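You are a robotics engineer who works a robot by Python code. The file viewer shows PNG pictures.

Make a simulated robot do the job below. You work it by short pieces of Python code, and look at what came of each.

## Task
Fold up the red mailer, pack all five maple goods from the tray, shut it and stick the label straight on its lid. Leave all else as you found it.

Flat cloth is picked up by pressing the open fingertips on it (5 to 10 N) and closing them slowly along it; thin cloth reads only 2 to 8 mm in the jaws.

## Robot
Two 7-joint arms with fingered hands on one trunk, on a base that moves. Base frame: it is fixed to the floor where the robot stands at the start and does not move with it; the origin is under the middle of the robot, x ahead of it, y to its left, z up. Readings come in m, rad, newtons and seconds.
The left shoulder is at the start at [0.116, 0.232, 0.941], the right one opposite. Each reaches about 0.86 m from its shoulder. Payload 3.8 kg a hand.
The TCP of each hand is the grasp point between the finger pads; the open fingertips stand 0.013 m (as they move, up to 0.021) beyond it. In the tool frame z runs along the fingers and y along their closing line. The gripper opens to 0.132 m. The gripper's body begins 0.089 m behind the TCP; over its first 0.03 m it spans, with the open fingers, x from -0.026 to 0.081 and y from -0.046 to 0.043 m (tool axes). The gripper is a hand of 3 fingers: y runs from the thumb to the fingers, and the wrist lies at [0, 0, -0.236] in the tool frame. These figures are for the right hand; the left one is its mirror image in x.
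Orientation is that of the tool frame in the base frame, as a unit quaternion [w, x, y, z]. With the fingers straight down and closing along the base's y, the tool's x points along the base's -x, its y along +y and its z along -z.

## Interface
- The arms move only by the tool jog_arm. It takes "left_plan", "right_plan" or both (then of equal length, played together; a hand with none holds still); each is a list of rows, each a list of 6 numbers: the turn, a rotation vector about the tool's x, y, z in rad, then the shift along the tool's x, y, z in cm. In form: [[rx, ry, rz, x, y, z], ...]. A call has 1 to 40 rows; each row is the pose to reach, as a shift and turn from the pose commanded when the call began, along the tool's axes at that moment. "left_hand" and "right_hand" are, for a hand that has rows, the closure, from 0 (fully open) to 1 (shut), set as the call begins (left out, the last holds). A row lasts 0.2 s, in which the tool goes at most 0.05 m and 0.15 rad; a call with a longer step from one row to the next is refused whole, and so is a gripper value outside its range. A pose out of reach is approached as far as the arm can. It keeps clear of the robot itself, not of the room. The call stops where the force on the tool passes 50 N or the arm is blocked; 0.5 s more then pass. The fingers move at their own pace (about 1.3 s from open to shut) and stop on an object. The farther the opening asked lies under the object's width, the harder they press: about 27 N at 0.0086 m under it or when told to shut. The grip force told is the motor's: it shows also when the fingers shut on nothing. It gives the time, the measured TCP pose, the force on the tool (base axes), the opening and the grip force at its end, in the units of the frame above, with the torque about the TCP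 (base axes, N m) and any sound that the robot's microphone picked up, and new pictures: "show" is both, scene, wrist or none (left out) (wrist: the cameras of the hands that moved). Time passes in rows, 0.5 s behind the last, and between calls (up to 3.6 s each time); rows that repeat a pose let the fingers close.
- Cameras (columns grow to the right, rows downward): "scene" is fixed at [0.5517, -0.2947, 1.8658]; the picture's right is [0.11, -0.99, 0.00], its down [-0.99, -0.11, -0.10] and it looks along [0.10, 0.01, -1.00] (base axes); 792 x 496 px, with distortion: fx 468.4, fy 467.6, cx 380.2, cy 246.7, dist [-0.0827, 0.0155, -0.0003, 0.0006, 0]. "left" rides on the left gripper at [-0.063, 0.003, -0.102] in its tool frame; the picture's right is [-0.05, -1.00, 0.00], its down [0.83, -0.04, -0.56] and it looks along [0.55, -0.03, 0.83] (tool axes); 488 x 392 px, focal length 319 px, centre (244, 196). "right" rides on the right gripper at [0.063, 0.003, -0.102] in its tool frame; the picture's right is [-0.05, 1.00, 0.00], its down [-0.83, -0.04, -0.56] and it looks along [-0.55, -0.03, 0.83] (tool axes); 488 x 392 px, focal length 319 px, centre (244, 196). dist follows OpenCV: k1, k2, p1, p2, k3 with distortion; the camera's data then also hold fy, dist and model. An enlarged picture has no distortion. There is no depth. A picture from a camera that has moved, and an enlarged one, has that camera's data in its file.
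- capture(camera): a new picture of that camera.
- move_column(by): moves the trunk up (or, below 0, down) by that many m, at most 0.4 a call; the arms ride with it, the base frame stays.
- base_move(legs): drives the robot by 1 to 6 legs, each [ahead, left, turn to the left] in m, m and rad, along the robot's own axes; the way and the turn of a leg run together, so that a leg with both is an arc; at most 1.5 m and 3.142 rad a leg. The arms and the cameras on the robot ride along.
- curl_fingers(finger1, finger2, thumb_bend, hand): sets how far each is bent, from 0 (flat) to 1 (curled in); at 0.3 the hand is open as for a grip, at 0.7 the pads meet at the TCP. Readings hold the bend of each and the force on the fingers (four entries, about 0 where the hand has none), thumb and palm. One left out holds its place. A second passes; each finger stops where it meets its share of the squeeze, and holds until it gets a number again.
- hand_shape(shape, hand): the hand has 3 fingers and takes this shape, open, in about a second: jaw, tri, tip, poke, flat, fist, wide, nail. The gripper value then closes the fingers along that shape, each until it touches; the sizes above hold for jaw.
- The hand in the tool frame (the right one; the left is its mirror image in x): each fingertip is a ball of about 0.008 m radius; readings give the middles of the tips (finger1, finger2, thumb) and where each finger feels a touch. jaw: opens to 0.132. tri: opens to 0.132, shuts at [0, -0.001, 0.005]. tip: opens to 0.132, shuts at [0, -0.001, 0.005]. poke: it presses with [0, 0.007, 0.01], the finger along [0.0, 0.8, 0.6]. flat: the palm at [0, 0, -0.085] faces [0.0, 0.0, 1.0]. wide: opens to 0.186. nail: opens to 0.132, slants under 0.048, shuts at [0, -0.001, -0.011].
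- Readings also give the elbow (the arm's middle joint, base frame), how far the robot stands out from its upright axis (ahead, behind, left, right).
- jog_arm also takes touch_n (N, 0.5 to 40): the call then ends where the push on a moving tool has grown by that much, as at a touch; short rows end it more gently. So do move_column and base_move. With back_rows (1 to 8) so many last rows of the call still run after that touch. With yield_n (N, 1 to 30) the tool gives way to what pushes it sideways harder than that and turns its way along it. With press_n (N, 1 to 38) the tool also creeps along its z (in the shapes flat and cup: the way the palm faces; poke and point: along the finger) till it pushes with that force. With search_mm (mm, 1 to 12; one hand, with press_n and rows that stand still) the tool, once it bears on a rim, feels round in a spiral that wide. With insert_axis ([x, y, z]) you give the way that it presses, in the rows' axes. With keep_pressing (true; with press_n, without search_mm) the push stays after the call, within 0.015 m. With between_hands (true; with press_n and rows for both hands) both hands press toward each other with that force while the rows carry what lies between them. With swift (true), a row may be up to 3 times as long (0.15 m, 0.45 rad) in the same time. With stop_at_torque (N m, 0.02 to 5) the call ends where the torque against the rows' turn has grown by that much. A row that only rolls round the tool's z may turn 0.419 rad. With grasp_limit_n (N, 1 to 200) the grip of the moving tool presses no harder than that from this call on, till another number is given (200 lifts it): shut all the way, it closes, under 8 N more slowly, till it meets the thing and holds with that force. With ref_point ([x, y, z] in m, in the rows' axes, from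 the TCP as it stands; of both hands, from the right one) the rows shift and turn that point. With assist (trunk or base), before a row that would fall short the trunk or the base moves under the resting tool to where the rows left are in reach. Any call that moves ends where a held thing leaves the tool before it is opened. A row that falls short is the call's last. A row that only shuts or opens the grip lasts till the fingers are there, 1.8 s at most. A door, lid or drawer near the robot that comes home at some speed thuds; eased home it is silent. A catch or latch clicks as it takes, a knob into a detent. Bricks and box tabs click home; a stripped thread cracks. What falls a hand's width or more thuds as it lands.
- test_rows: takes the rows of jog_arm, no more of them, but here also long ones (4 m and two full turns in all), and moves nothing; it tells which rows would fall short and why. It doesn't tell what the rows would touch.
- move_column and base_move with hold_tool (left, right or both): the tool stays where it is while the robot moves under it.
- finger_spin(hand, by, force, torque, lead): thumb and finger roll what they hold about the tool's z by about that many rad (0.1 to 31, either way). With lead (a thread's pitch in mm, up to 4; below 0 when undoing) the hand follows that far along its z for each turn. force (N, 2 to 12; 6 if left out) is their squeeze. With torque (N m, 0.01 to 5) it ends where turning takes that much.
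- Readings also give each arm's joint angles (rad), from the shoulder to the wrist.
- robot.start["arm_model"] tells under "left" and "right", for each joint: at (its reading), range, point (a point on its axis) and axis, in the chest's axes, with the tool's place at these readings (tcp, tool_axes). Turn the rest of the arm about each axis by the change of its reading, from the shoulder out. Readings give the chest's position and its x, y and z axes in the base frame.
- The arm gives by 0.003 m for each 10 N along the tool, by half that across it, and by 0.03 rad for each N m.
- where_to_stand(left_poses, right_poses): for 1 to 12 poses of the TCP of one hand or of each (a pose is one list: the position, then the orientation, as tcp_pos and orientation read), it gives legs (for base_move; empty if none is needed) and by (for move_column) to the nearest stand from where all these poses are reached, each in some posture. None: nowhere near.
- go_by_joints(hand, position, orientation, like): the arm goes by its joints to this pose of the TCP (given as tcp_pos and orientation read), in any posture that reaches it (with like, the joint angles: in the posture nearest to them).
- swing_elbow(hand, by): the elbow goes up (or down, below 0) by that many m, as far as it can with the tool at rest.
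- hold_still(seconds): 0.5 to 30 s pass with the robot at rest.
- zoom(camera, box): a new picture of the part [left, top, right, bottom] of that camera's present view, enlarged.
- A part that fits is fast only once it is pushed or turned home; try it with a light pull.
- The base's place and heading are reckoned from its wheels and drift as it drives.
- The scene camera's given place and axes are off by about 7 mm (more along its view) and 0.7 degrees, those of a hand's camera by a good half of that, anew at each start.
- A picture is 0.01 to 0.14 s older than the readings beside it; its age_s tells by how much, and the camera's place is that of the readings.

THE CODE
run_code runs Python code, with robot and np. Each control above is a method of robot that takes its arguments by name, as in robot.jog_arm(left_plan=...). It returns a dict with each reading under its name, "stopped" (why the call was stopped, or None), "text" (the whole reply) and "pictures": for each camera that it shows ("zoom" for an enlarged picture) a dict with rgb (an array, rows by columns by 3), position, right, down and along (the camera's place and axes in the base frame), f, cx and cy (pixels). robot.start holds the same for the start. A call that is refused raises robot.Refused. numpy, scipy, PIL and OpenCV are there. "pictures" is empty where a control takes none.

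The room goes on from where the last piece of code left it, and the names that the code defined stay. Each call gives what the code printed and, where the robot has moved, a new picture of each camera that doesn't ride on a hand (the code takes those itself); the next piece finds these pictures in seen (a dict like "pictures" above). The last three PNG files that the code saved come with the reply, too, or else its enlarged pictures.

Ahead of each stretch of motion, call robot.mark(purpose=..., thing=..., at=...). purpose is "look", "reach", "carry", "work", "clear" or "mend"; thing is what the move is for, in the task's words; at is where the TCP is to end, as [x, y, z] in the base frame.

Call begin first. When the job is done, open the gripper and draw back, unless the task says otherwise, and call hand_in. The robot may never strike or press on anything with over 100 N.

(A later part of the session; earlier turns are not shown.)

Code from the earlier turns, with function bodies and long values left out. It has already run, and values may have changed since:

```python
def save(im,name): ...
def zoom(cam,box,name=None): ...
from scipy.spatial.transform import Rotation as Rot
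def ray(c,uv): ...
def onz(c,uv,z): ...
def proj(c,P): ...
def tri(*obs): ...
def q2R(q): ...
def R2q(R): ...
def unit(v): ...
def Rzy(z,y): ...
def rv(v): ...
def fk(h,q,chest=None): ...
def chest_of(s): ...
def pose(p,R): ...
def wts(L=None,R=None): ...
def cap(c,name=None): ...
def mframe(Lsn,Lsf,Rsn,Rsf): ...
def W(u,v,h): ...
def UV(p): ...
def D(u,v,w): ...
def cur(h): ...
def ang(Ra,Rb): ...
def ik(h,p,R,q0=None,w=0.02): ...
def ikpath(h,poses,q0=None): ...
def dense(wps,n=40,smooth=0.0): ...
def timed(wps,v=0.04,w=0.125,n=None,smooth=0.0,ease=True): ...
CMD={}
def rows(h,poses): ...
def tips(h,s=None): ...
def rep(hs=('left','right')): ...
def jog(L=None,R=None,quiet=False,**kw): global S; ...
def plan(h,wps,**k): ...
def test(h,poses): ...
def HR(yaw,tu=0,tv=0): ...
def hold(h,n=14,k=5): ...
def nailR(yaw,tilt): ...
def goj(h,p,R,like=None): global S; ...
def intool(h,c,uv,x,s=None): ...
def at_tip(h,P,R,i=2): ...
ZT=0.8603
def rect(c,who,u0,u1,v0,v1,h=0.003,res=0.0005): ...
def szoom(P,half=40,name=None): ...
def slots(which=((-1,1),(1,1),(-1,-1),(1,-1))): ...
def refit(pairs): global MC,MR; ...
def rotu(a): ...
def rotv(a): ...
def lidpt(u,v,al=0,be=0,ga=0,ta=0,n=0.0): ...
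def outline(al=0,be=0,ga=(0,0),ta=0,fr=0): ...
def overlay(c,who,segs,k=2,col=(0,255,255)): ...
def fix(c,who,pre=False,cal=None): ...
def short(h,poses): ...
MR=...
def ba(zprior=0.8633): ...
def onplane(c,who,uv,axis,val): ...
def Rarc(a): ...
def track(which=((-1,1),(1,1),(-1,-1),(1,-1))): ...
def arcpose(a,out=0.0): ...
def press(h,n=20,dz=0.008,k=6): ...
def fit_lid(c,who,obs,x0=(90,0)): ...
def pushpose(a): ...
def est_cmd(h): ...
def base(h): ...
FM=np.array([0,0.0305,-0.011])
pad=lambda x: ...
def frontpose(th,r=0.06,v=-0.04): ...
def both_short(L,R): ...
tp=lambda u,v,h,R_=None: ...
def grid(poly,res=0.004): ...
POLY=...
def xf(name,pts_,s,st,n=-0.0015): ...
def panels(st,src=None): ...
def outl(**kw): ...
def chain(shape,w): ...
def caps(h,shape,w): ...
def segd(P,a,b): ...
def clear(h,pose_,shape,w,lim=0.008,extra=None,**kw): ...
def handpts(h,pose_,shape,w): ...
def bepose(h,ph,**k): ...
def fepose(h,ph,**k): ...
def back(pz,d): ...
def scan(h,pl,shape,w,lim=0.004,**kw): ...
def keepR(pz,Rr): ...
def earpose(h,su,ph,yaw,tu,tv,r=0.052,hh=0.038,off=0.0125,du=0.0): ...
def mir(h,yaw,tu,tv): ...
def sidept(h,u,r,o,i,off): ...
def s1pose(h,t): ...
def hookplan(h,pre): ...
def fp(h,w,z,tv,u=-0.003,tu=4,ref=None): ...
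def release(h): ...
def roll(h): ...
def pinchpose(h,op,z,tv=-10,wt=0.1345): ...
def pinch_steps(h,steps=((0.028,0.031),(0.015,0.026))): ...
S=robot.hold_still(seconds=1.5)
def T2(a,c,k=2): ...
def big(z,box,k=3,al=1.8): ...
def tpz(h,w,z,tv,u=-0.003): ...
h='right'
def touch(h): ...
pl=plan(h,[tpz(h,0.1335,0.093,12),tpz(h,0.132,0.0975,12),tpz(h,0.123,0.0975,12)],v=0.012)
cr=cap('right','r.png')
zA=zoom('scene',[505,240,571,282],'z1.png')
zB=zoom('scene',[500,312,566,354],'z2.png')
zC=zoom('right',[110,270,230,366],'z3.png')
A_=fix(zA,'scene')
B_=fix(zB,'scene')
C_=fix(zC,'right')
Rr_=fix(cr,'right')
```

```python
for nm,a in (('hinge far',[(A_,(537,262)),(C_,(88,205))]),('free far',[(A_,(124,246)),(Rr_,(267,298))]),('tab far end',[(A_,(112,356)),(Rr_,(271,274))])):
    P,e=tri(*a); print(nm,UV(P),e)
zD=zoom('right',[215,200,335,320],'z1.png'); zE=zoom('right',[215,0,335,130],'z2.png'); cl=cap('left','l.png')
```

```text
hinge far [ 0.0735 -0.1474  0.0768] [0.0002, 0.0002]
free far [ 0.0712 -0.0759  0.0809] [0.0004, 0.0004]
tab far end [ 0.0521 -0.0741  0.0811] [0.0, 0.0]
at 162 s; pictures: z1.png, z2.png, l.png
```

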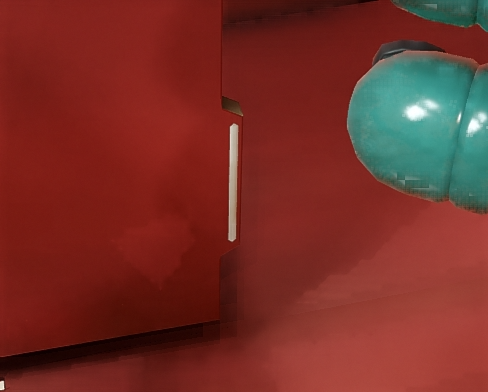

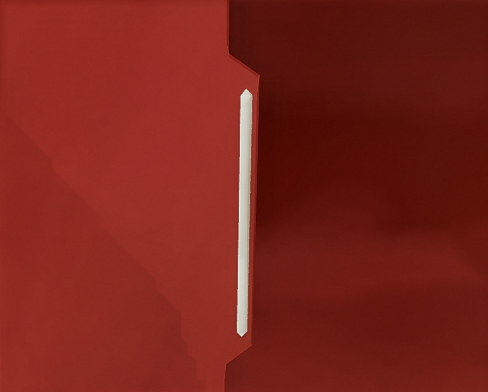

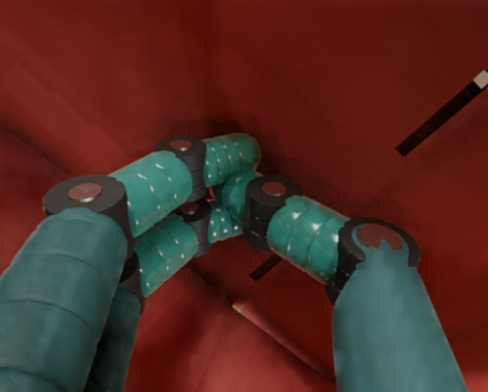

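```python
h='right'
def tq(h,w,z,tv,tu,u=-0.009,op=0.0445): return fp(h,w,z,tv,u=u,tu=tu,ref=np.array([0,-(op/2+0.0100),-0.0115]))
wa=[tq(h,0.150,0.098,20,8),tq(h,0.168,0.088,28,10),tq(h,0.165,0.066,30,12),tq(h,0.139,0.058,25,16),tq(h,0.139,0.05,5,23),tq(h,0.139,0.047,-2,27)]
pa=plan(h,wa,v=0.02,smooth=0.008)
print(len(pa),short(h,pa))
def palmpose(h,z,op=0.028,tu=28,tv=-3,u=-0.009,wt=0.1365): return tq(h,wt,z,tv,tu,u=u,op=op)
for z in (0.047,0.035,0.028,0.022):
    pz=palmpose(h,z); print(z,clear(h,pz,'nail',0.028,lim=0.015,oR=90,iR=165,fr=83))
print(short(h,plan(h,wa+[palmpose(h,0.02)])))
print([ (np.round(q,2),e) for q,e,a,el in ikpath(h,[wa[2],wa[-1],palmpose(h,0.022)])])
for w_ in wa: print(UV(w_[0]+w_[1]@FM), clear(h,w_,'nail',0.044,lim=0.006,oR=90,iR=150))
```

```text
11 False
0.047 {'innerR': (0.0041, 'f1d'), 'beR': (0.0124, 'f2d'), 'feR': (0.0086, 'thd'), 'outerR': (0.0004, 'thd')}
0.035 {'innerR': (0.001, 'f1d'), 'beR': (0.0116, 'f2d'), 'feR': (0.0085, 'thd'), 'outerR': (0.0004, 'thd'), 'front': (0.0095, 'cam')}
0.028 {'innerR': (-0.0007, 'f1d'), 'floor_f1d': 0.011, 'beR': (0.0111, 'f2d'), 'feR': (0.0084, 'thd'), 'outerR': (0.0005, 'thd'), 'front': (0.0067, 'cam')}
0.022 {'innerR': (-0.0023, 'f1d'), 'floor_f1d': 0.005, 'floor_f1m': 0.0111, 'beR': (0.0108, 'f2d'), 'feR': (0.0063, 'palm'), 'outerR': (0.0005, 'thd'), 'front': (0.0057, 'cam')}
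False
[(array([ 0.95,  1.05, -0.74,  1.96,  1.48, -1.21, -0.66]), 0.0), (array([ 1.22,  0.82, -1.17,  2.1 ,  0.82, -1.57, -0.14]), 0.0), (array([ 1.25,  0.83, -1.29,  2.09,  0.77, -1.49, -0.08]), 0.0)]
[-0.0104 -0.0908  0.1188] {}
[-0.0113 -0.1122  0.1167] {}
[-0.0119 -0.1102  0.0964] {}
[-0.0123 -0.0816  0.0832] {'outerR': (0.0026, 'thd')}
[-0.0098 -0.0764  0.0546] {'outerR': (0.0027, 'thd')}
[-0.0083 -0.0763  0.0446] {'innerR': (0.004, 'f1d'), 'outerR': (0.0027, 'thd')}
at 162 s; pictures: scene
```

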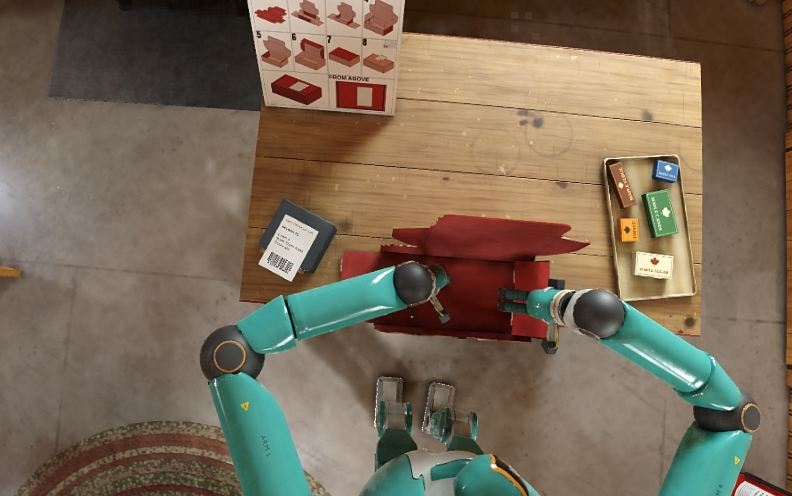

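```python
robot.mark(purpose='mend',thing='right side wall of the mailer (roll it in again)',at=pa[-1][0].tolist())
jog(R=pa); print(UV(pa[-1][0]))
cr=cap('right','r.png'); z1=zoom('scene',[455,235,595,385],'z1.png')
```

```text
t 164.5 stopped None
  > left_touch: [-, [0.0118, -0.005, 0.0034], -]
  > right_touch: [[0.0159, 0.0271, -0.0021], -, -]
  > right joints allow a turn about the tool's z of: [3.84, -3.84]
right uvh [-0.003  -0.1078  0.0379] F [-0.2909  0.213   0.6   ] T [0.02, 0.02, -0.02] w 0.044 gf 0.1 ff [0.7, 0.0, 0.0, 0.1, 0.0, 0.0] q [1.164, 0.792, -1.087, 2.108, 0.801, -1.625, -0.188]
    tips [[-0.0178, -0.0767, 0.0404], [0.0028, -0.0761, 0.0523], [-0.0088, -0.1395, 0.0492]]
[-0.0035 -0.1071  0.0358]
at 165 s; pictures: scene, r.png, z1.png
```

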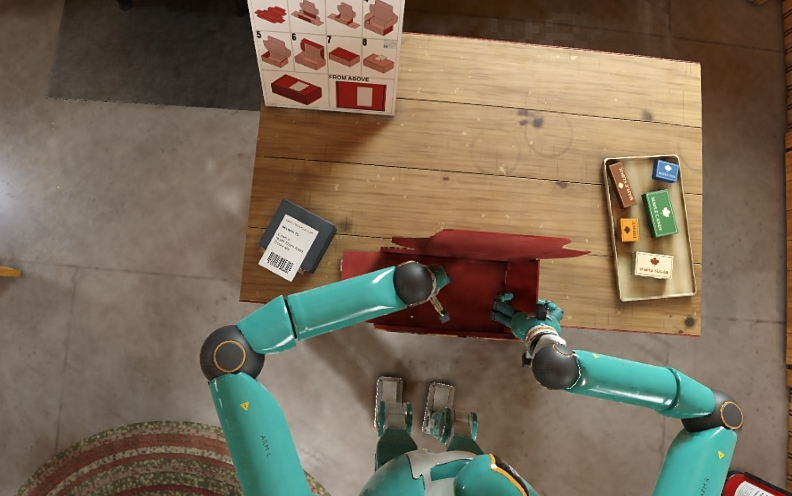

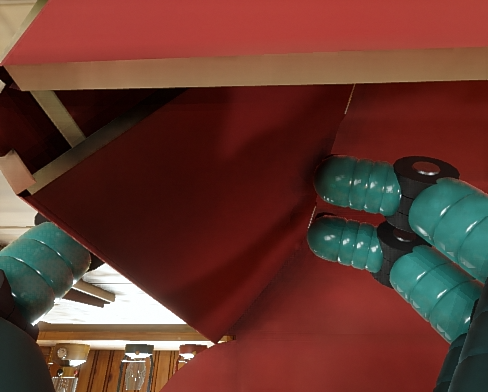

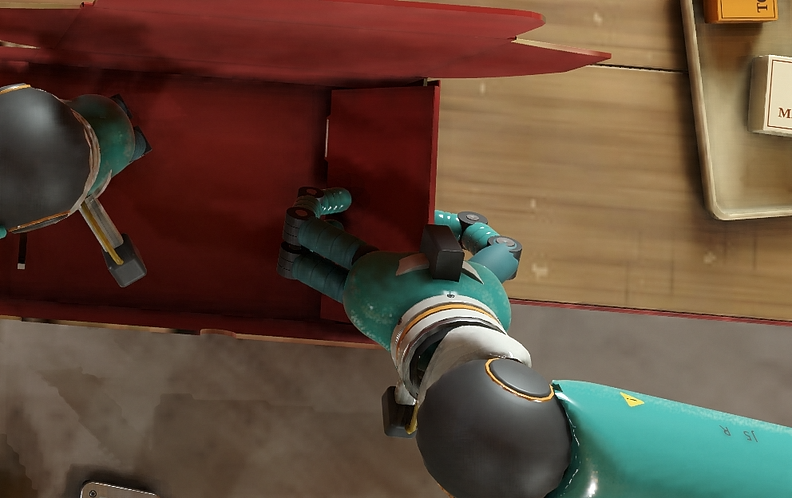

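```python
zF=zoom('right',[0,50,200,230],'z1.png'); zG=zoom('right',[160,280,280,376],'z2.png'); print(zF['rgb'].shape)
```

```text
(392, 488, 3)
at 165 s; pictures: z1.png, z2.png
```

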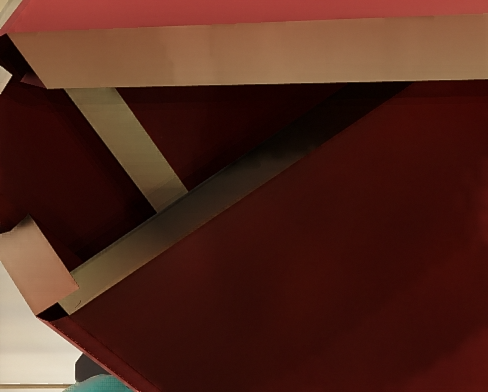

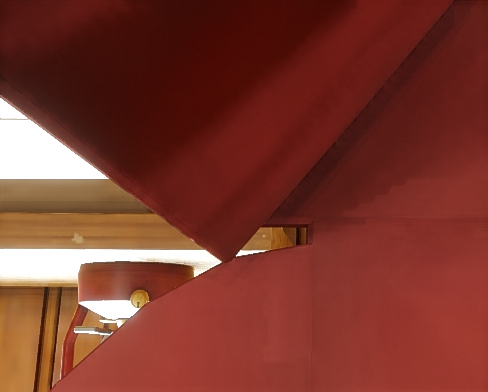

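```python
for nm,px in (('spine out lo',(0,236)),('spine in lo',(29,215)),('spine in hi',(78,289)),('spine out hi',(38,317)),('inner out hi',(69,315)),('inner in hi',(58,301)),('inner in lo',(345,84)),('inner out lo',(410,82)),('ear a',(157,211)),('ear b',(187,192))):
    print(nm,onplane(zF,'right',px,0,-0.0745))
for nm,px in (('front top outer l',(8,34)),('front top inner l',(48,89)),('ear root a',(66,89)),('ear root b',(114,87)),('front top outer r',(488,14)),('front top inner r',(488,79)),('ear a',(157,211)),('ear b',(187,192))):
    print(nm,onplane(zF,'right',px,2,0.0735))
```

```text
spine out lo [-0.0745 -0.1314  0.0695]
spine in lo [-0.0745 -0.1302  0.068 ]
spine in hi [-0.0745 -0.1255  0.0732]
spine out hi [-0.0745 -0.1271  0.0749]
inner out hi [-0.0745 -0.1255  0.0748]
inner in hi [-0.0745 -0.1264  0.0739]
inner in lo [-0.0745 -0.113   0.0579]
inner out lo [-0.0745 -0.1087  0.058 ]
ear a [-0.0745 -0.1226  0.0679]
ear b [-0.0745 -0.1211  0.0666]
front top outer l [-0.0908 -0.1174  0.0735]
front top inner l [-0.0885 -0.1176  0.0735]
ear root a [-0.0885 -0.1169  0.0735]
ear root b [-0.0885 -0.1151  0.0735]
front top outer r [-0.0909 -0.1014  0.0735]
front top inner r [-0.0883 -0.1017  0.0735]
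ear a [-0.0814 -0.1173  0.0735]
ear b [-0.0827 -0.1153  0.0735]
at 165 s; pictures: none, as the robot has not moved
```

```python
for k,v in POLY.items(): print(k,np.round(v,4).tolist())
c=fix(cr,'right'); print(UV(c['position']), MR.T@c['along'])
zH=zoom('scene',[370,300,560,350],'z1.png'); print(zH['rgb'].shape)
zI=zoom('scene',[470,215,600,296],'z2.png')
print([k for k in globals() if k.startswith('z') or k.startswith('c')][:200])
```

```text
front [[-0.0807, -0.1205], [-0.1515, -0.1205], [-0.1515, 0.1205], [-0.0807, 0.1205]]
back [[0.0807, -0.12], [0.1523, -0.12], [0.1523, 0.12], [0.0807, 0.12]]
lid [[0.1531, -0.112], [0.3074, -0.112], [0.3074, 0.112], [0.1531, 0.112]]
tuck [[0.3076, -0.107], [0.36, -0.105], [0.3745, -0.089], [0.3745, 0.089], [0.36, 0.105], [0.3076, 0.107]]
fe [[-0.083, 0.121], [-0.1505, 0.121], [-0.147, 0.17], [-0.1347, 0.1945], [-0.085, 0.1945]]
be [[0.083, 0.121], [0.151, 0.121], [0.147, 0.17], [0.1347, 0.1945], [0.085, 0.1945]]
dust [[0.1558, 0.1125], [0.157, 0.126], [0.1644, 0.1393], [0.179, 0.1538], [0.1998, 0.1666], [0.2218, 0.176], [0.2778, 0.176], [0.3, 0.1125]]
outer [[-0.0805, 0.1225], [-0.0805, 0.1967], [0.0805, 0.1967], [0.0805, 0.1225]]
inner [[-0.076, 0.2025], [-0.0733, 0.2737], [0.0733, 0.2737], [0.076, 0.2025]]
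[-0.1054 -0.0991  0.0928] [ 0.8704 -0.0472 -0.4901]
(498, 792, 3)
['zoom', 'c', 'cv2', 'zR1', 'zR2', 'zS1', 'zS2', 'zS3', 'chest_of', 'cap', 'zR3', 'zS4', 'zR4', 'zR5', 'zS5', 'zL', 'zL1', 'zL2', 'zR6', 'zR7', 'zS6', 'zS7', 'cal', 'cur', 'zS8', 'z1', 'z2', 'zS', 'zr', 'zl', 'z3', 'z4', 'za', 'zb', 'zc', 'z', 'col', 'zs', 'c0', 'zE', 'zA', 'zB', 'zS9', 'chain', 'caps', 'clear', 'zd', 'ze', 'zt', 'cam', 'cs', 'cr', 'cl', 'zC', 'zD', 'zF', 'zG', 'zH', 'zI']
at 165 s; pictures: z1.png, z2.png
```

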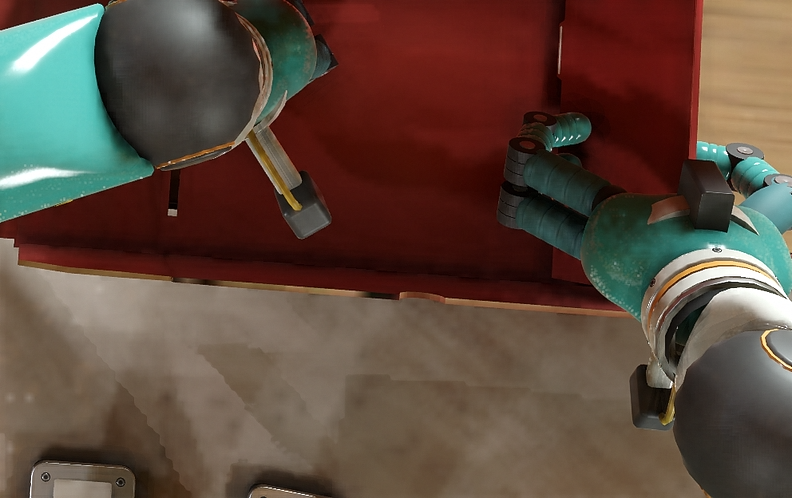

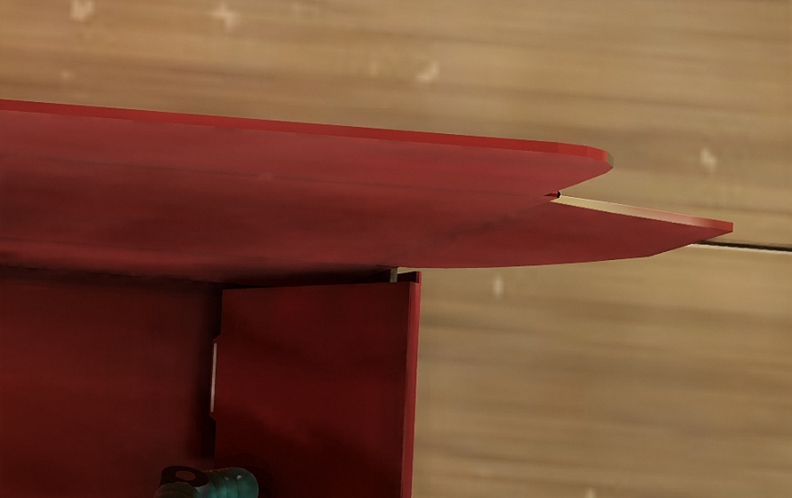

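```python
pb=plan(h,[palmpose(h,0.043,op=0.032,u=-0.011),palmpose(h,0.021,op=0.032,u=-0.011)],v=0.005)
print(len(pb),short(h,pb))
robot.mark(purpose='work',thing='right side wall of the mailer (press its ridge flat)',at=pb[-1][0].tolist())
jog(R=pb,right_hand=0.746,touch_n=12); print(UV(pb[-1][0]))
cr=cap('right','r.png'); zF=zoom('right',[0,50,250,260],'z1.png')
```

```text
7 False
t 166.4 stopped None
  > left_touch: [-, [0.0119, -0.0046, 0.0038], -]
  > right_touch: [[0.0132, 0.0179, -0.0093], -, [0.0004, -0.0151, -0.0132]]
  > right joints allow a turn about the tool's z of: [4.189, -3.84]
right uvh [-0.0047 -0.112   0.0111] F [-1.0431 -0.955   0.8   ] T [0.04, -0.02, -0.01] w 0.0309 gf 1.8 ff [0.9, 0.0, 0.1, 0.0, 1.3, 0.1] q [1.138, 0.787, -1.152, 2.098, 0.721, -1.59, -0.161]
    tips [[-0.0199, -0.0874, 0.0149], [0.0011, -0.0899, 0.0251], [-0.0116, -0.1338, 0.023]]
[-0.0053 -0.1111  0.0097]
at 166 s; pictures: scene, r.png, z1.png
```

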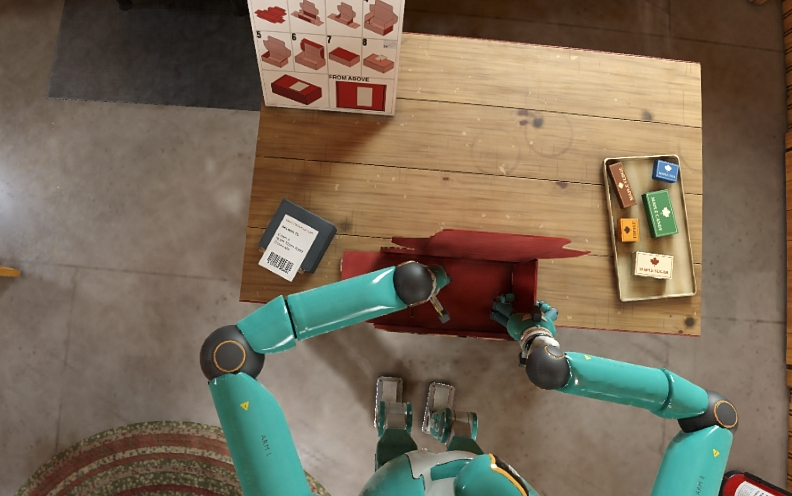

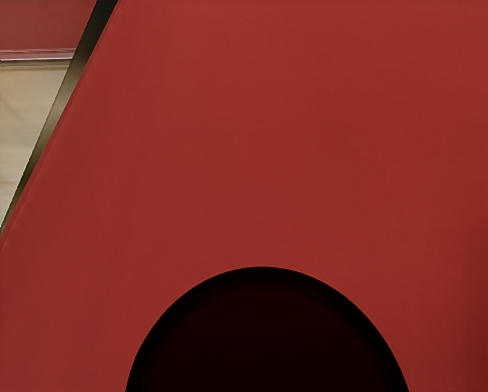

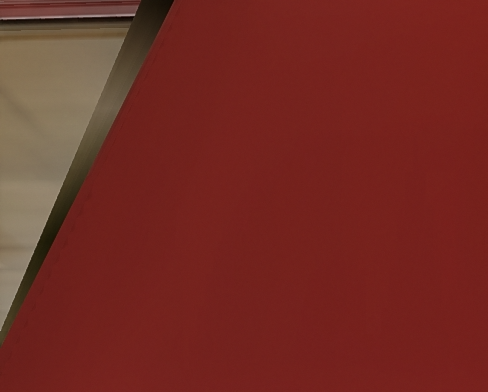

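```python
pz=palmpose(h,0.036,op=0.032,u=0.005,tu=42,tv=-3)
pb=plan(h,[pz],v=0.02,w=0.1)
for z in (0.036,0.028,0.024): print(clear(h,palmpose(h,z,op=0.032,u=0.005,tu=42),'nail',0.032,lim=0.012,oR=90,iR=160,fr=83))
pb2=plan(h,[pz,palmpose(h,0.023,op=0.032,u=0.005,tu=42)],v=0.005,w=0.06)
print(len(pb2),short(h,pb2))
```

```text
{'innerR': (-0.0006, 'f1d'), 'outerR': (0.0006, 'thd'), 'feR': (0.0066, 'palm'), 'front': (0.0027, 'cam')}
{'innerR': (-0.0062, 'palm'), 'floor_f1d': 0.0088, 'outerR': (-0.0044, 'palm'), 'feR': (-0.0014, 'palm'), 'front': (0.0029, 'camarm')}
{'innerR': (-0.0102, 'palm'), 'floor_f1d': 0.0048, 'outerR': (-0.0084, 'palm'), 'feR': (-0.0054, 'palm'), 'front': (0.0, 'hand')}
9 False
at 166 s; pictures: scene
```

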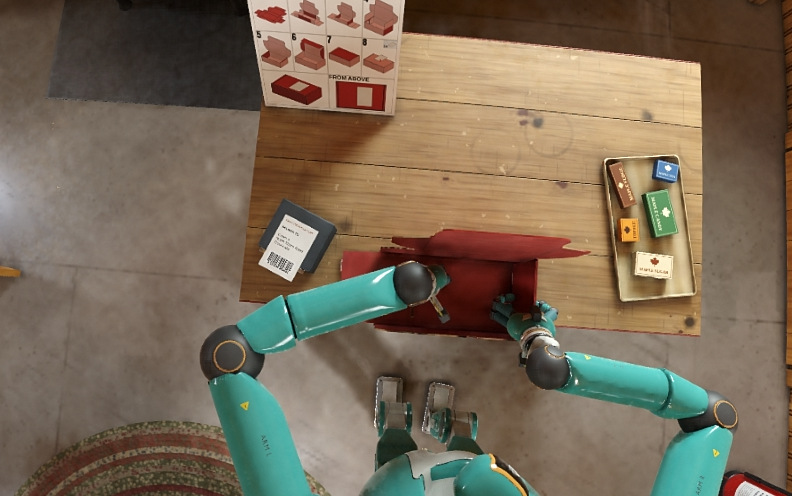

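```python
jog(R=pb2,touch_n=12); print(UV(pb2[-1][0]))
z1=zoom('scene',[455,235,595,385],'z1.png')
```

```text
t 168.9 stopped stopped in row 9 (right hand): the held thing left the tool; the commanded pose is now the measured one
  > left_touch: [-, [0.0125, -0.0058, 0.0042], -]
  > right_touch: [[0.013, 0.0186, -0.0081], -, -]
  > right joints allow a turn about the tool's z of: [3.665, -4.189]
  > stopped in row 9 (right hand): the held thing left the tool; the commanded pose is now the measured one
right uvh [ 0.0136 -0.1118  0.0162] F [1.1738 1.6499 1.1   ] T [0.0, 0.01, 0.02] w 0.0337 gf 0.1 ff [0.8, 0.1, 0.0, 0.0, 0.1, 0.2] q [1.093, 0.798, -1.222, 2.159, 0.408, -1.555, -0.082]
    tips [[-0.0023, -0.0859, 0.0159], [0.0158, -0.086, 0.0318], [0.0051, -0.1362, 0.0266]]
[ 0.0131 -0.111   0.0134]
at 169 s; pictures: scene, z1.png
```

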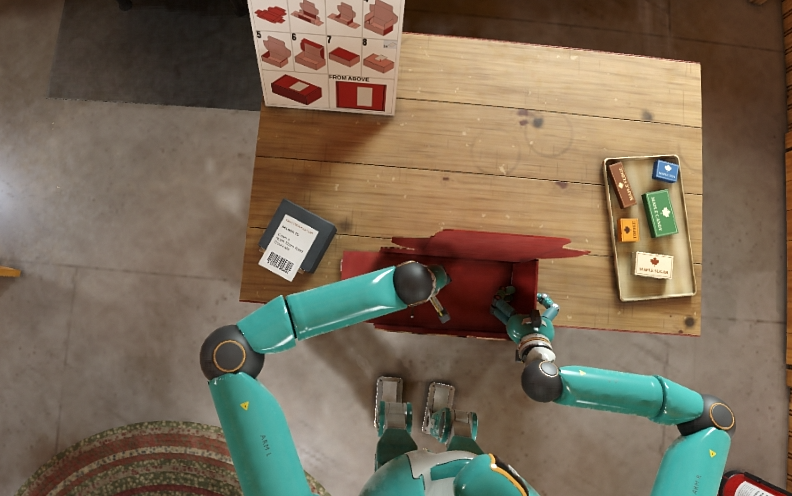

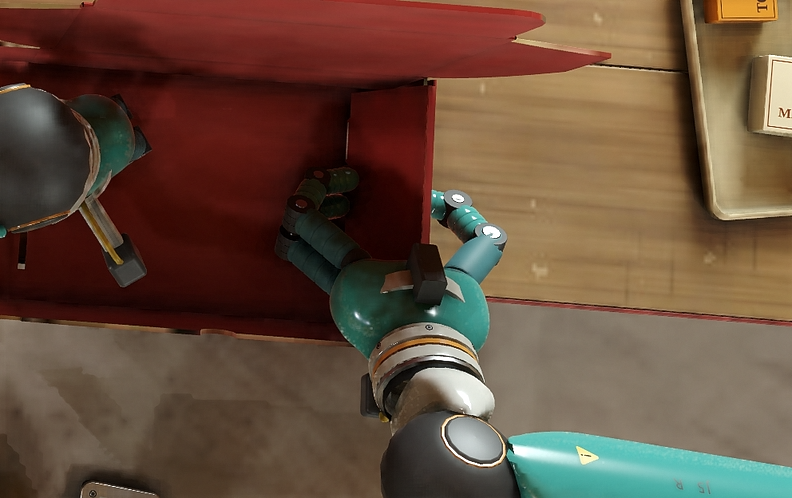

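```python
pz=palmpose(h,0.020,op=0.032,u=0.005,tu=42,tv=12); p,R=pz
print(UV(p),UV(p+R@[0,0,-0.085]),UV(p+R@[0.012,0.0255,-0.011]),UV(p+R@[0.063,0.003,-0.102]))
pb=plan(h,[pz],v=0.01,w=0.07); print(len(pb),short(h,pb))
jog(R=pb,touch_n=12)
```

```text
[ 0.0111 -0.1091  0.0156] [-0.0451 -0.1223  0.078 ] [-0.0067 -0.0849  0.0197] [-0.1037 -0.1183  0.0493]
5 False
t 170.5 stopped stopped in row 5 (right hand): the force on the tool changed by as much as was asked; the commanded pose now lies on the row's line, as far along as the tool got
  > left_touch: [-, [0.012, -0.0046, 0.0037], -]
  > right_touch: [[0.0131, 0.0173, -0.0085], -, [0.0002, -0.0198, -0.0116]]
  > right joints allow a turn about the tool's z of: [3.665, -4.189]
  > stopped in row 5 (right hand): the force on the tool changed by as much as was asked; the commanded pose now lies on the row's line, as far along as the tool got
right uvh [ 0.0116 -0.1081  0.02  ] F [0.6699 1.572  2.3   ] T [-0.14, 0.18, -0.18] w 0.0341 gf 0.1 ff [1.0, 0.0, 0.0, 0.1, 2.1, 3.1] q [1.038, 0.871, -1.164, 2.194, 0.436, -1.398, -0.068]
    tips [[-0.0056, -0.0846, 0.0223], [0.0131, -0.0847, 0.039], [0.0039, -0.1352, 0.0257]]
at 171 s; pictures: scene
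```

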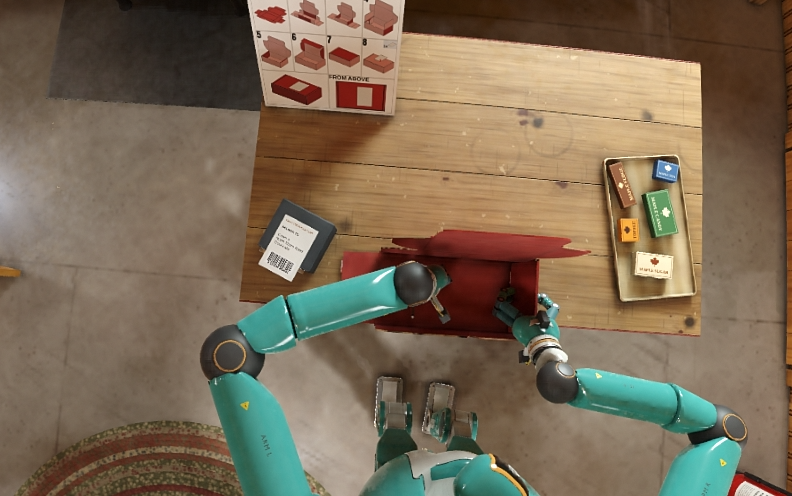

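```python
p,R=base(h); ax=[float(x) for x in R.T@np.array([0,0,-1.])]
jog(R=[(p,R)]*6,press_n=34,insert_axis=ax,keep_pressing=True)
p,R=cur(h); print('palm',UV(p+R@[0,0,-0.085]))
z1=zoom('scene',[490,240,570,340],'z1.png')
```

```text
t 172.1 stopped None
  > left_mean force: [1.51, -0.68, 20.77]
  > left_touch: [-, [0.0132, -0.0052, 0.0042], -]
  > right_mean force: [-1.1, 0.43, 23.91]
  > right_touch: [-, -, [0.0003, -0.0203, -0.012]]
  > right joints allow a turn about the tool's z of: [3.491, -4.363]
right uvh [ 0.0114 -0.1059  0.0114] F [-2.0847  0.3922 30.7   ] T [-0.91, 1.8, -0.44] w 0.0341 gf 0.1 ff [0.0, 0.1, 0.0, 0.0, 6.1, 26.7] q [1.042, 0.853, -1.168, 2.166, 0.468, -1.407, -0.084]
    tips [[-0.0043, -0.0811, 0.0147], [0.0136, -0.0822, 0.03], [0.0042, -0.1335, 0.0187]]
palm [-0.0422 -0.1123  0.0771]
at 172 s; pictures: scene, z1.png
```

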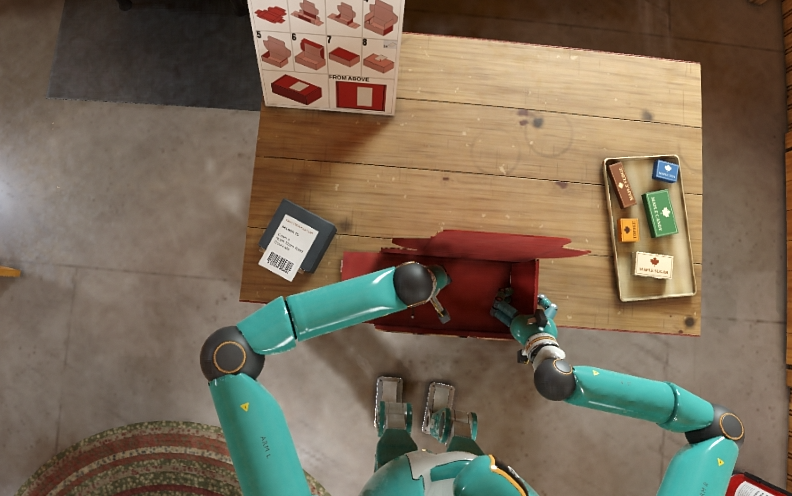

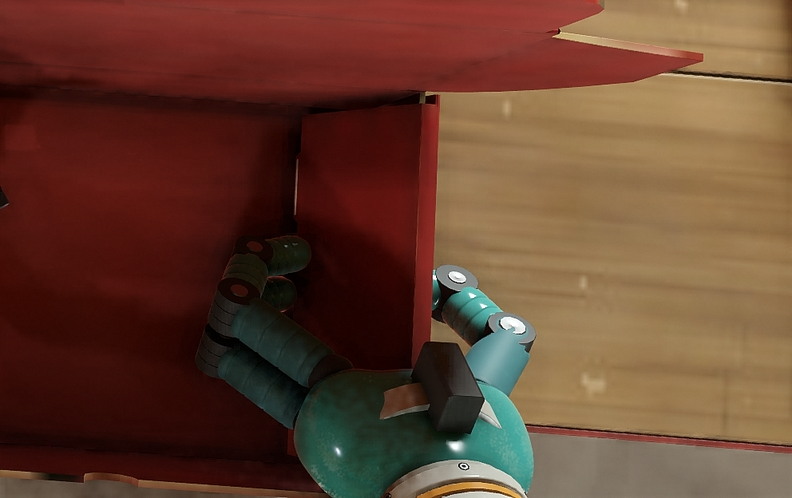

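```python
pz=palmpose(h,0.024,op=0.016,u=0.005,tu=43,tv=5,wt=0.1355); p,R=pz
print(UV(p),UV(p+R@[0,0,-0.085]),UV(p+R@[0.012,0.0165,-0.011]))
pb=plan(h,[pz],v=0.007,w=0.07); print(len(pb),short(h,pb))
robot.mark(purpose='work',thing='right inner wall of the mailer (pinch it home)',at=p.tolist())
jog(R=pb,right_hand=0.865,grasp_limit_n=200)
z1=zoom('scene',[490,240,570,340],'z1.png')
```

```text
[ 0.0124 -0.1168  0.0168] [-0.0455 -0.1222  0.0788] [-0.0043 -0.1007  0.0177]
4 False
t 173.4 stopped None
  > left_touch: [-, [0.012, -0.005, 0.0036], -]
  > right_touch: [[0.0162, 0.0037, -0.0078], [-0.007, 0.0036, -0.0098], [-0.0004, -0.0151, -0.0101]]
  > right joints allow a turn about the tool's z of: [3.491, -4.189]
right uvh [ 0.011  -0.1142  0.0176] F [ 6.8709 12.8098 16.    ] T [-1.3, 1.97, -1.45] w 0.0148 gf 11.1 ff [6.0, 4.0, 0.1, 0.1, 16.7, 26.0] q [1.031, 0.859, -1.182, 2.201, 0.386, -1.454, -0.068]
    tips [[-0.0072, -0.1033, 0.0205], [0.0098, -0.1064, 0.0368], [0.0038, -0.1348, 0.0244]]
at 173 s; pictures: scene, z1.png
```

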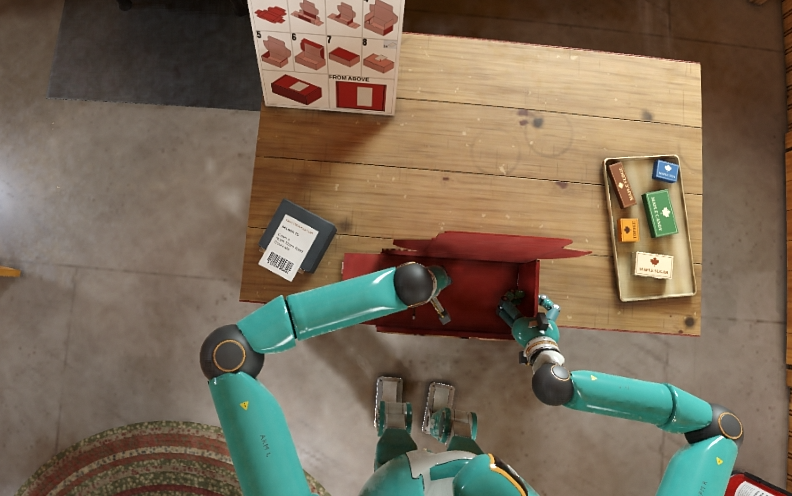

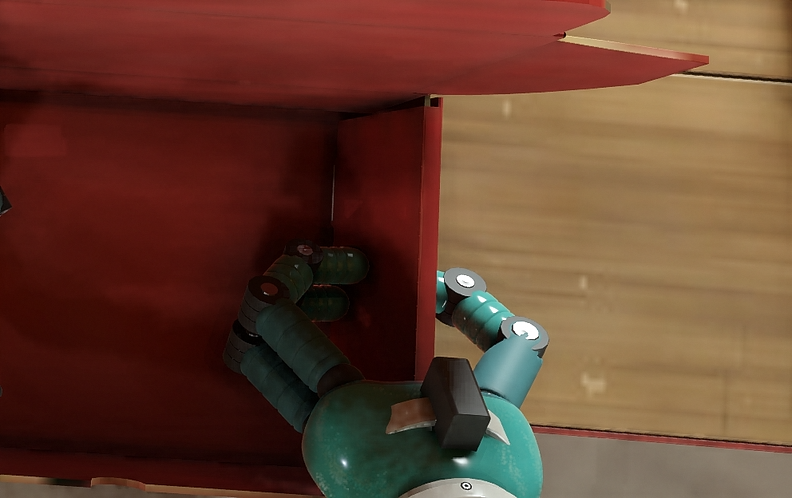

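```python
p,R=base(h)
jog(R=[(p,R)]*6,right_hand=1.0)
z1=zoom('scene',[490,240,570,340],'z1.png')
```

```text
t 174.7 stopped None
  > left_mean force: [-4.08, -4.03, 20.81]
  > left_touch: [-, [0.0122, -0.0052, 0.0041], -]
  > right_mean force: [5.45, 11.06, 16.71]
  > right_touch: [[0.0162, 0.0043, -0.0062], [-0.0074, 0.002, -0.0074], [0.0007, -0.015, -0.0099]]
  > right joints allow a turn about the tool's z of: [3.491, -4.189]
right uvh [ 0.0104 -0.1145  0.0173] F [ 5.18   10.7823 18.2   ] T [-1.13, 1.93, -1.34] w 0.0105 gf 26.7 ff [10.3, 9.0, 0.1, 0.0, 27.1, 24.7] q [1.03, 0.86, -1.182, 2.203, 0.382, -1.45, -0.068]
    tips [[-0.0071, -0.1037, 0.0192], [0.0102, -0.1066, 0.0352], [0.0034, -0.1352, 0.0244]]
at 175 s; pictures: scene, z1.png
```

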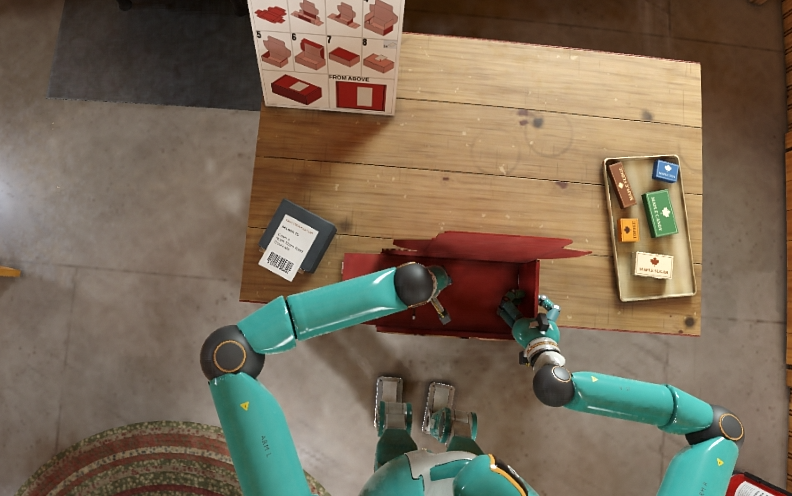

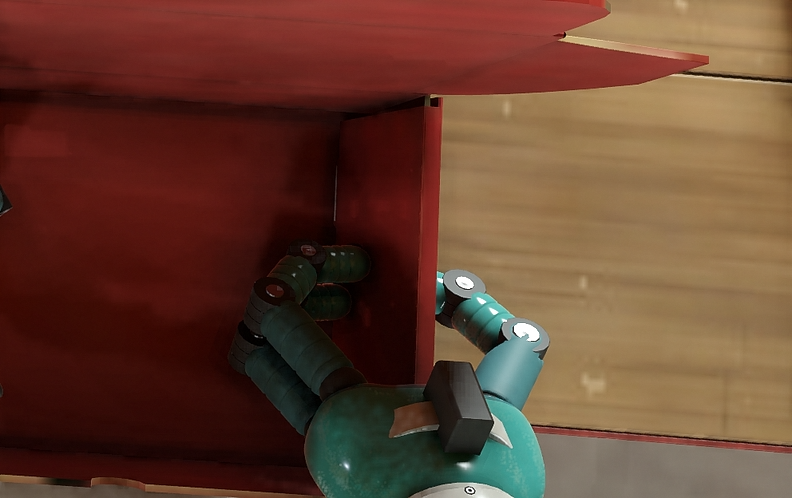

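```python
zA=zoom('scene',[505,250,553,290])
im=zA['rgb'].astype(float); im=np.clip((im/255)**0.55*300,0,255); save(im,'z1.png')
c=dict(zA); c['rgb']=im.astype(np.uint8)
ov=overlay(c,'scene',outl(oR=90,iR=180,al=90,fr=88,beR=90,feR=90),k=1); save(ov,'z2.png')
print(S['text'][-900:])
```

```text
3]
right_ft_force: [4.7, 11.0, 18.2]
right_mean force: [5.45, 11.06, 16.71]
right_torque: [-1.13, 1.93, -1.34]
right_grip_width: 0.0105
right_grip_force: 26.7
right_shape: nail
right_bend: [0.74, 0.75, 0.52]
right_finger forces: [10.3, 9.0, 0.1, 0.0, 27.1, 24.7]
right_fingertips: [[0.012, 0.0108, -0.0128], [-0.0117, 0.0088, -0.013], [-0.0004, -0.0203, -0.0108]]
right_touch: [[0.0162, 0.0043, -0.0062], [-0.0074, 0.002, -0.0074], [0.0007, -0.015, -0.0099]]
right_joint angles: [1.03, 0.86, -1.182, 2.203, 0.382, -1.45, -0.068]
right_elbow: [0.3829, -0.9177, 1.0596]
right joints allow a turn about the tool's z of: [3.491, -4.189]
trunk travel left (down, up): [-0.477, 0.004]
robot x, y, heading: [0.1231, -0.4895, -0.011]
stands out: [0.505, 0.28, 0.468, 0.485]
chest position: [0.1088, -0.4901, 1.1804]
chest axes: [[0.9899, -0.0128, -0.1412], [0.0128, 0.9999, -0.0007], [0.1412, -0.0011, 0.99]]
at 175 s; pictures: z1.png, z2.png
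```

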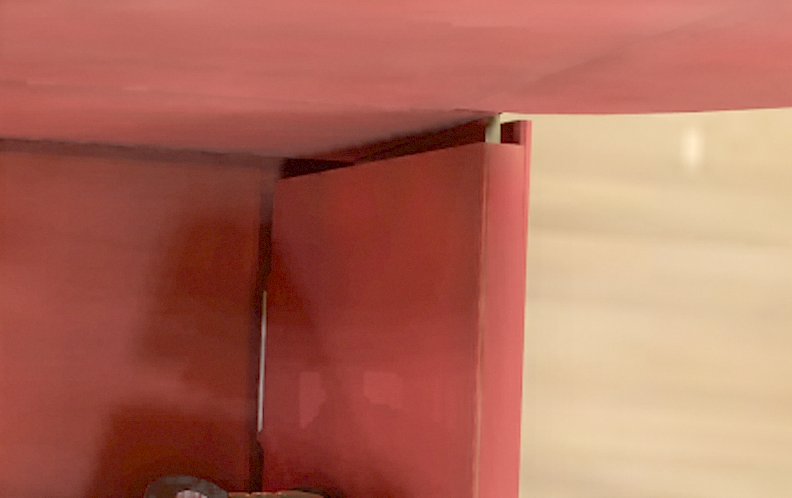

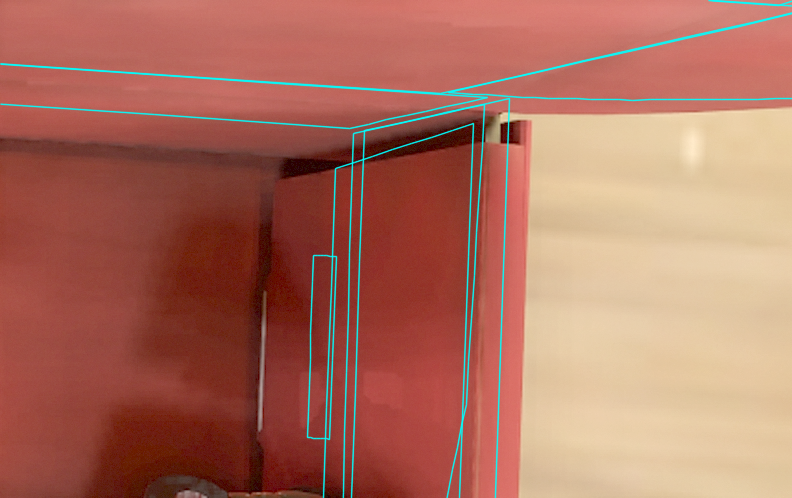

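```python
p,R=base(h); pc,Rc=cur(h); print(UV(p),UV(pc),np.degrees(MR.T@Rot.from_matrix(Rc@R.T).as_rotvec()))
tgt=(pc+D(0.001,0,0.0015),Rc)
pb=plan(h,[tgt],v=0.003,w=0.02)+[tgt]*3
jog(R=pb)
zA=zoom('scene',[505,250,553,290]); im=zA['rgb'].astype(float); save(np.clip((im/255)**0.55*300,0,255),'z1.png')
```

```text
[ 0.0124 -0.1168  0.0168] [ 0.0104 -0.1145  0.0173] [-0.5979  0.4283 -1.3921]
t 175.8 stopped None
  > left_mean force: [-3.59, -4.17, 20.12]
  > left_touch: [-, [0.0122, -0.0045, 0.0043], -]
  > right_mean force: [4.21, 5.94, 14.96]
  > right_touch: [[0.0148, 0.0042, -0.0079], [-0.0064, 0.0018, -0.0075], [-0.0004, -0.0139, -0.0099]]
  > right joints allow a turn about the tool's z of: [3.491, -4.189]
right uvh [ 0.0104 -0.1156  0.0177] F [ 3.83    5.1363 14.5   ] T [-0.77, 1.67, -0.87] w 0.0097 gf 27.0 ff [9.5, 8.8, 0.0, 0.0, 25.6, 21.3] q [1.03, 0.852, -1.18, 2.203, 0.379, -1.468, -0.061]
    tips [[-0.0071, -0.1047, 0.0195], [0.0102, -0.1077, 0.0356], [0.0032, -0.1362, 0.0248]]
at 176 s; pictures: scene, z1.png
```

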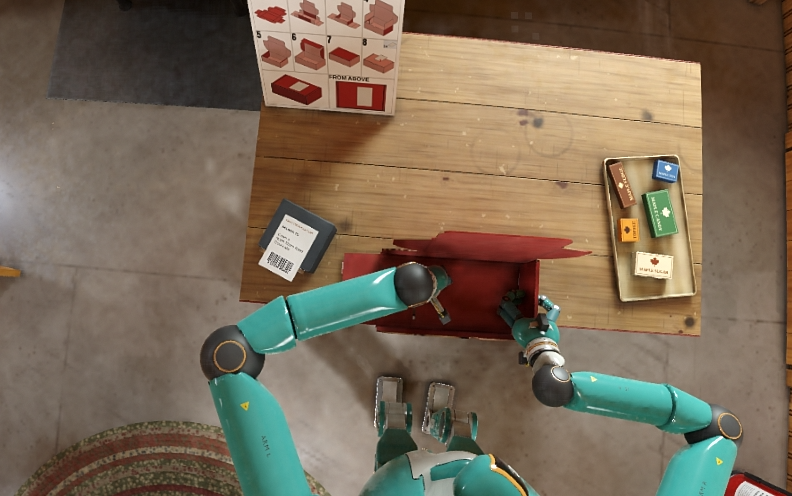

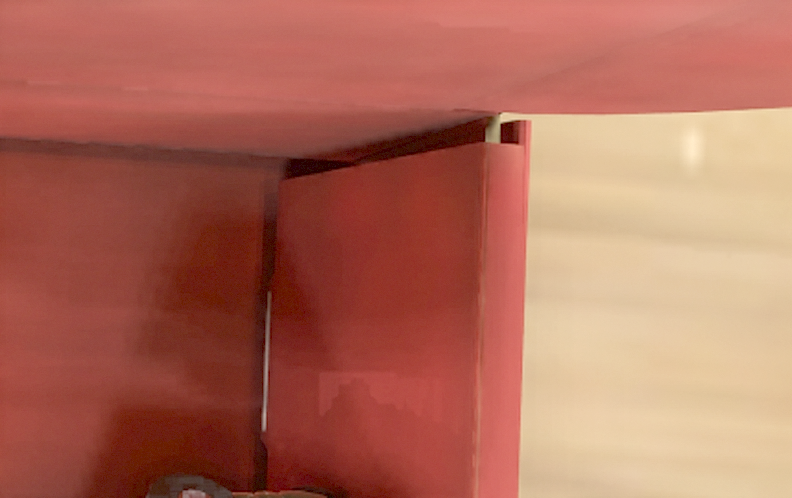

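```python
p,R=base(h)
tgt=(p+D(0.001,0.001,0.005),R)
pb=plan(h,[tgt],v=0.003,w=0.02)+[tgt]*5
jog(R=pb)
zA=zoom('scene',[505,250,553,290]); im=zA['rgb'].astype(float); save(np.clip((im/255)**0.55*300,0,255),'z1.png')
```

```text
t 177.5 stopped None
  > left_mean force: [-4.36, -3.64, 19.13]
  > left_touch: [-, [0.0124, -0.0049, 0.0037], -]
  > right_mean force: [2.67, 3.56, 4.68]
  > right_touch: [[0.0147, 0.0027, -0.0067], [-0.0085, 0.0014, -0.0066], [-0.0003, -0.0134, -0.0098]]
  > right joints allow a turn about the tool's z of: [3.491, -4.189]
right uvh [ 0.0104 -0.1158  0.0181] F [2.4696 3.7949 5.4   ] T [-0.63, 1.4, -0.85] w 0.0085 gf 27.3 ff [7.8, 7.2, 0.1, 0.0, 24.4, 19.0] q [1.03, 0.852, -1.18, 2.203, 0.377, -1.47, -0.059]
    tips [[-0.0064, -0.1065, 0.0192], [0.0103, -0.1079, 0.036], [0.0034, -0.1364, 0.0244]]
at 178 s; pictures: scene, z1.png
```

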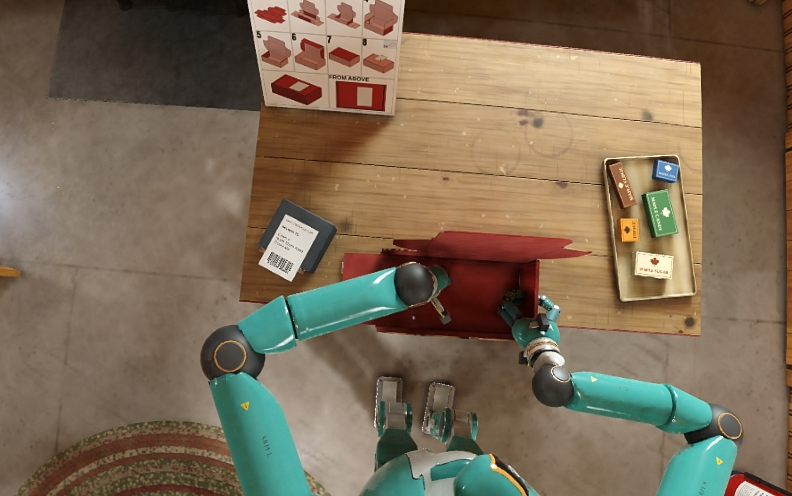

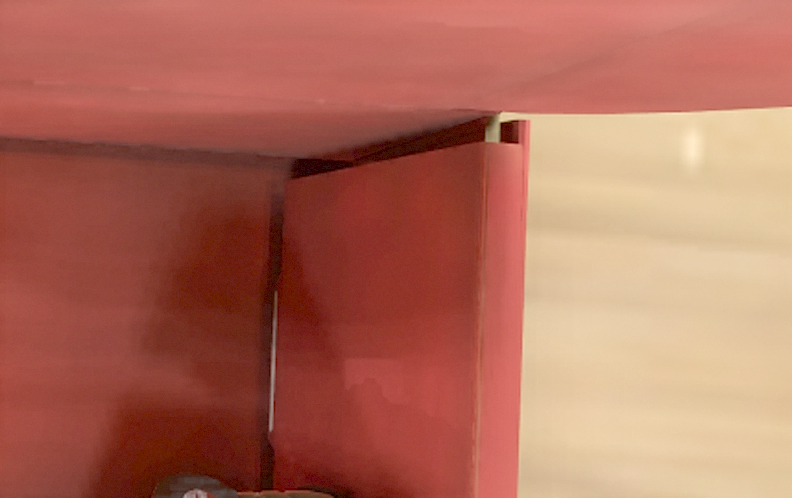

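```python
p,R=base(h); c=np.mean(tips(h),axis=0)
Rd=rv(D(0,1,0)*np.radians(7)); 
tgt=(c+Rd@(p-c)+D(0,0,-0.001),Rd@R); print(UV(tgt[0]+tgt[1]@[0,0,-0.085]),UV(p+R@[0,0,-0.085]))
assert UV(tgt[0]+tgt[1]@[0,0,-0.085])[2]>UV(p+R@[0,0,-0.085])[2]
pb=plan(h,[tgt],v=0.005,w=0.05)+[tgt]*5
jog(R=pb)
zA=zoom('scene',[505,250,553,290]); im=zA['rgb'].astype(float); save(np.clip((im/255)**0.55*300,0,255),'z1.png')
```

```text
[-0.0375 -0.1168  0.0907] [-0.0451 -0.1168  0.0863]
t 179.5 stopped None
  > left_mean force: [-3.27, -1.55, 20.98]
  > left_touch: [-, [0.0119, -0.0066, 0.0037], -]
  > right_mean force: [-0.88, -4.89, 4.53]
  > right_touch: [[0.0087, -0.0006, -0.0098], [-0.0139, -0.0001, -0.0101], [0.0014, -0.0102, -0.0086]]
  > right joints allow a turn about the tool's z of: [3.84, -4.189]
right uvh [ 0.0117 -0.1195  0.0161] F [-0.8153 -4.8688  5.1   ] T [-0.12, -0.01, 0.08] w 0.0045 gf 26.9 ff [9.7, 11.4, 0.0, 0.0, 25.7, 0.8] q [1.049, 0.88, -1.15, 2.176, 0.511, -1.422, -0.113]
    tips [[-0.0069, -0.1144, 0.0187], [0.0134, -0.115, 0.0352], [0.0053, -0.135, 0.0242]]
at 180 s; pictures: scene, z1.png
```

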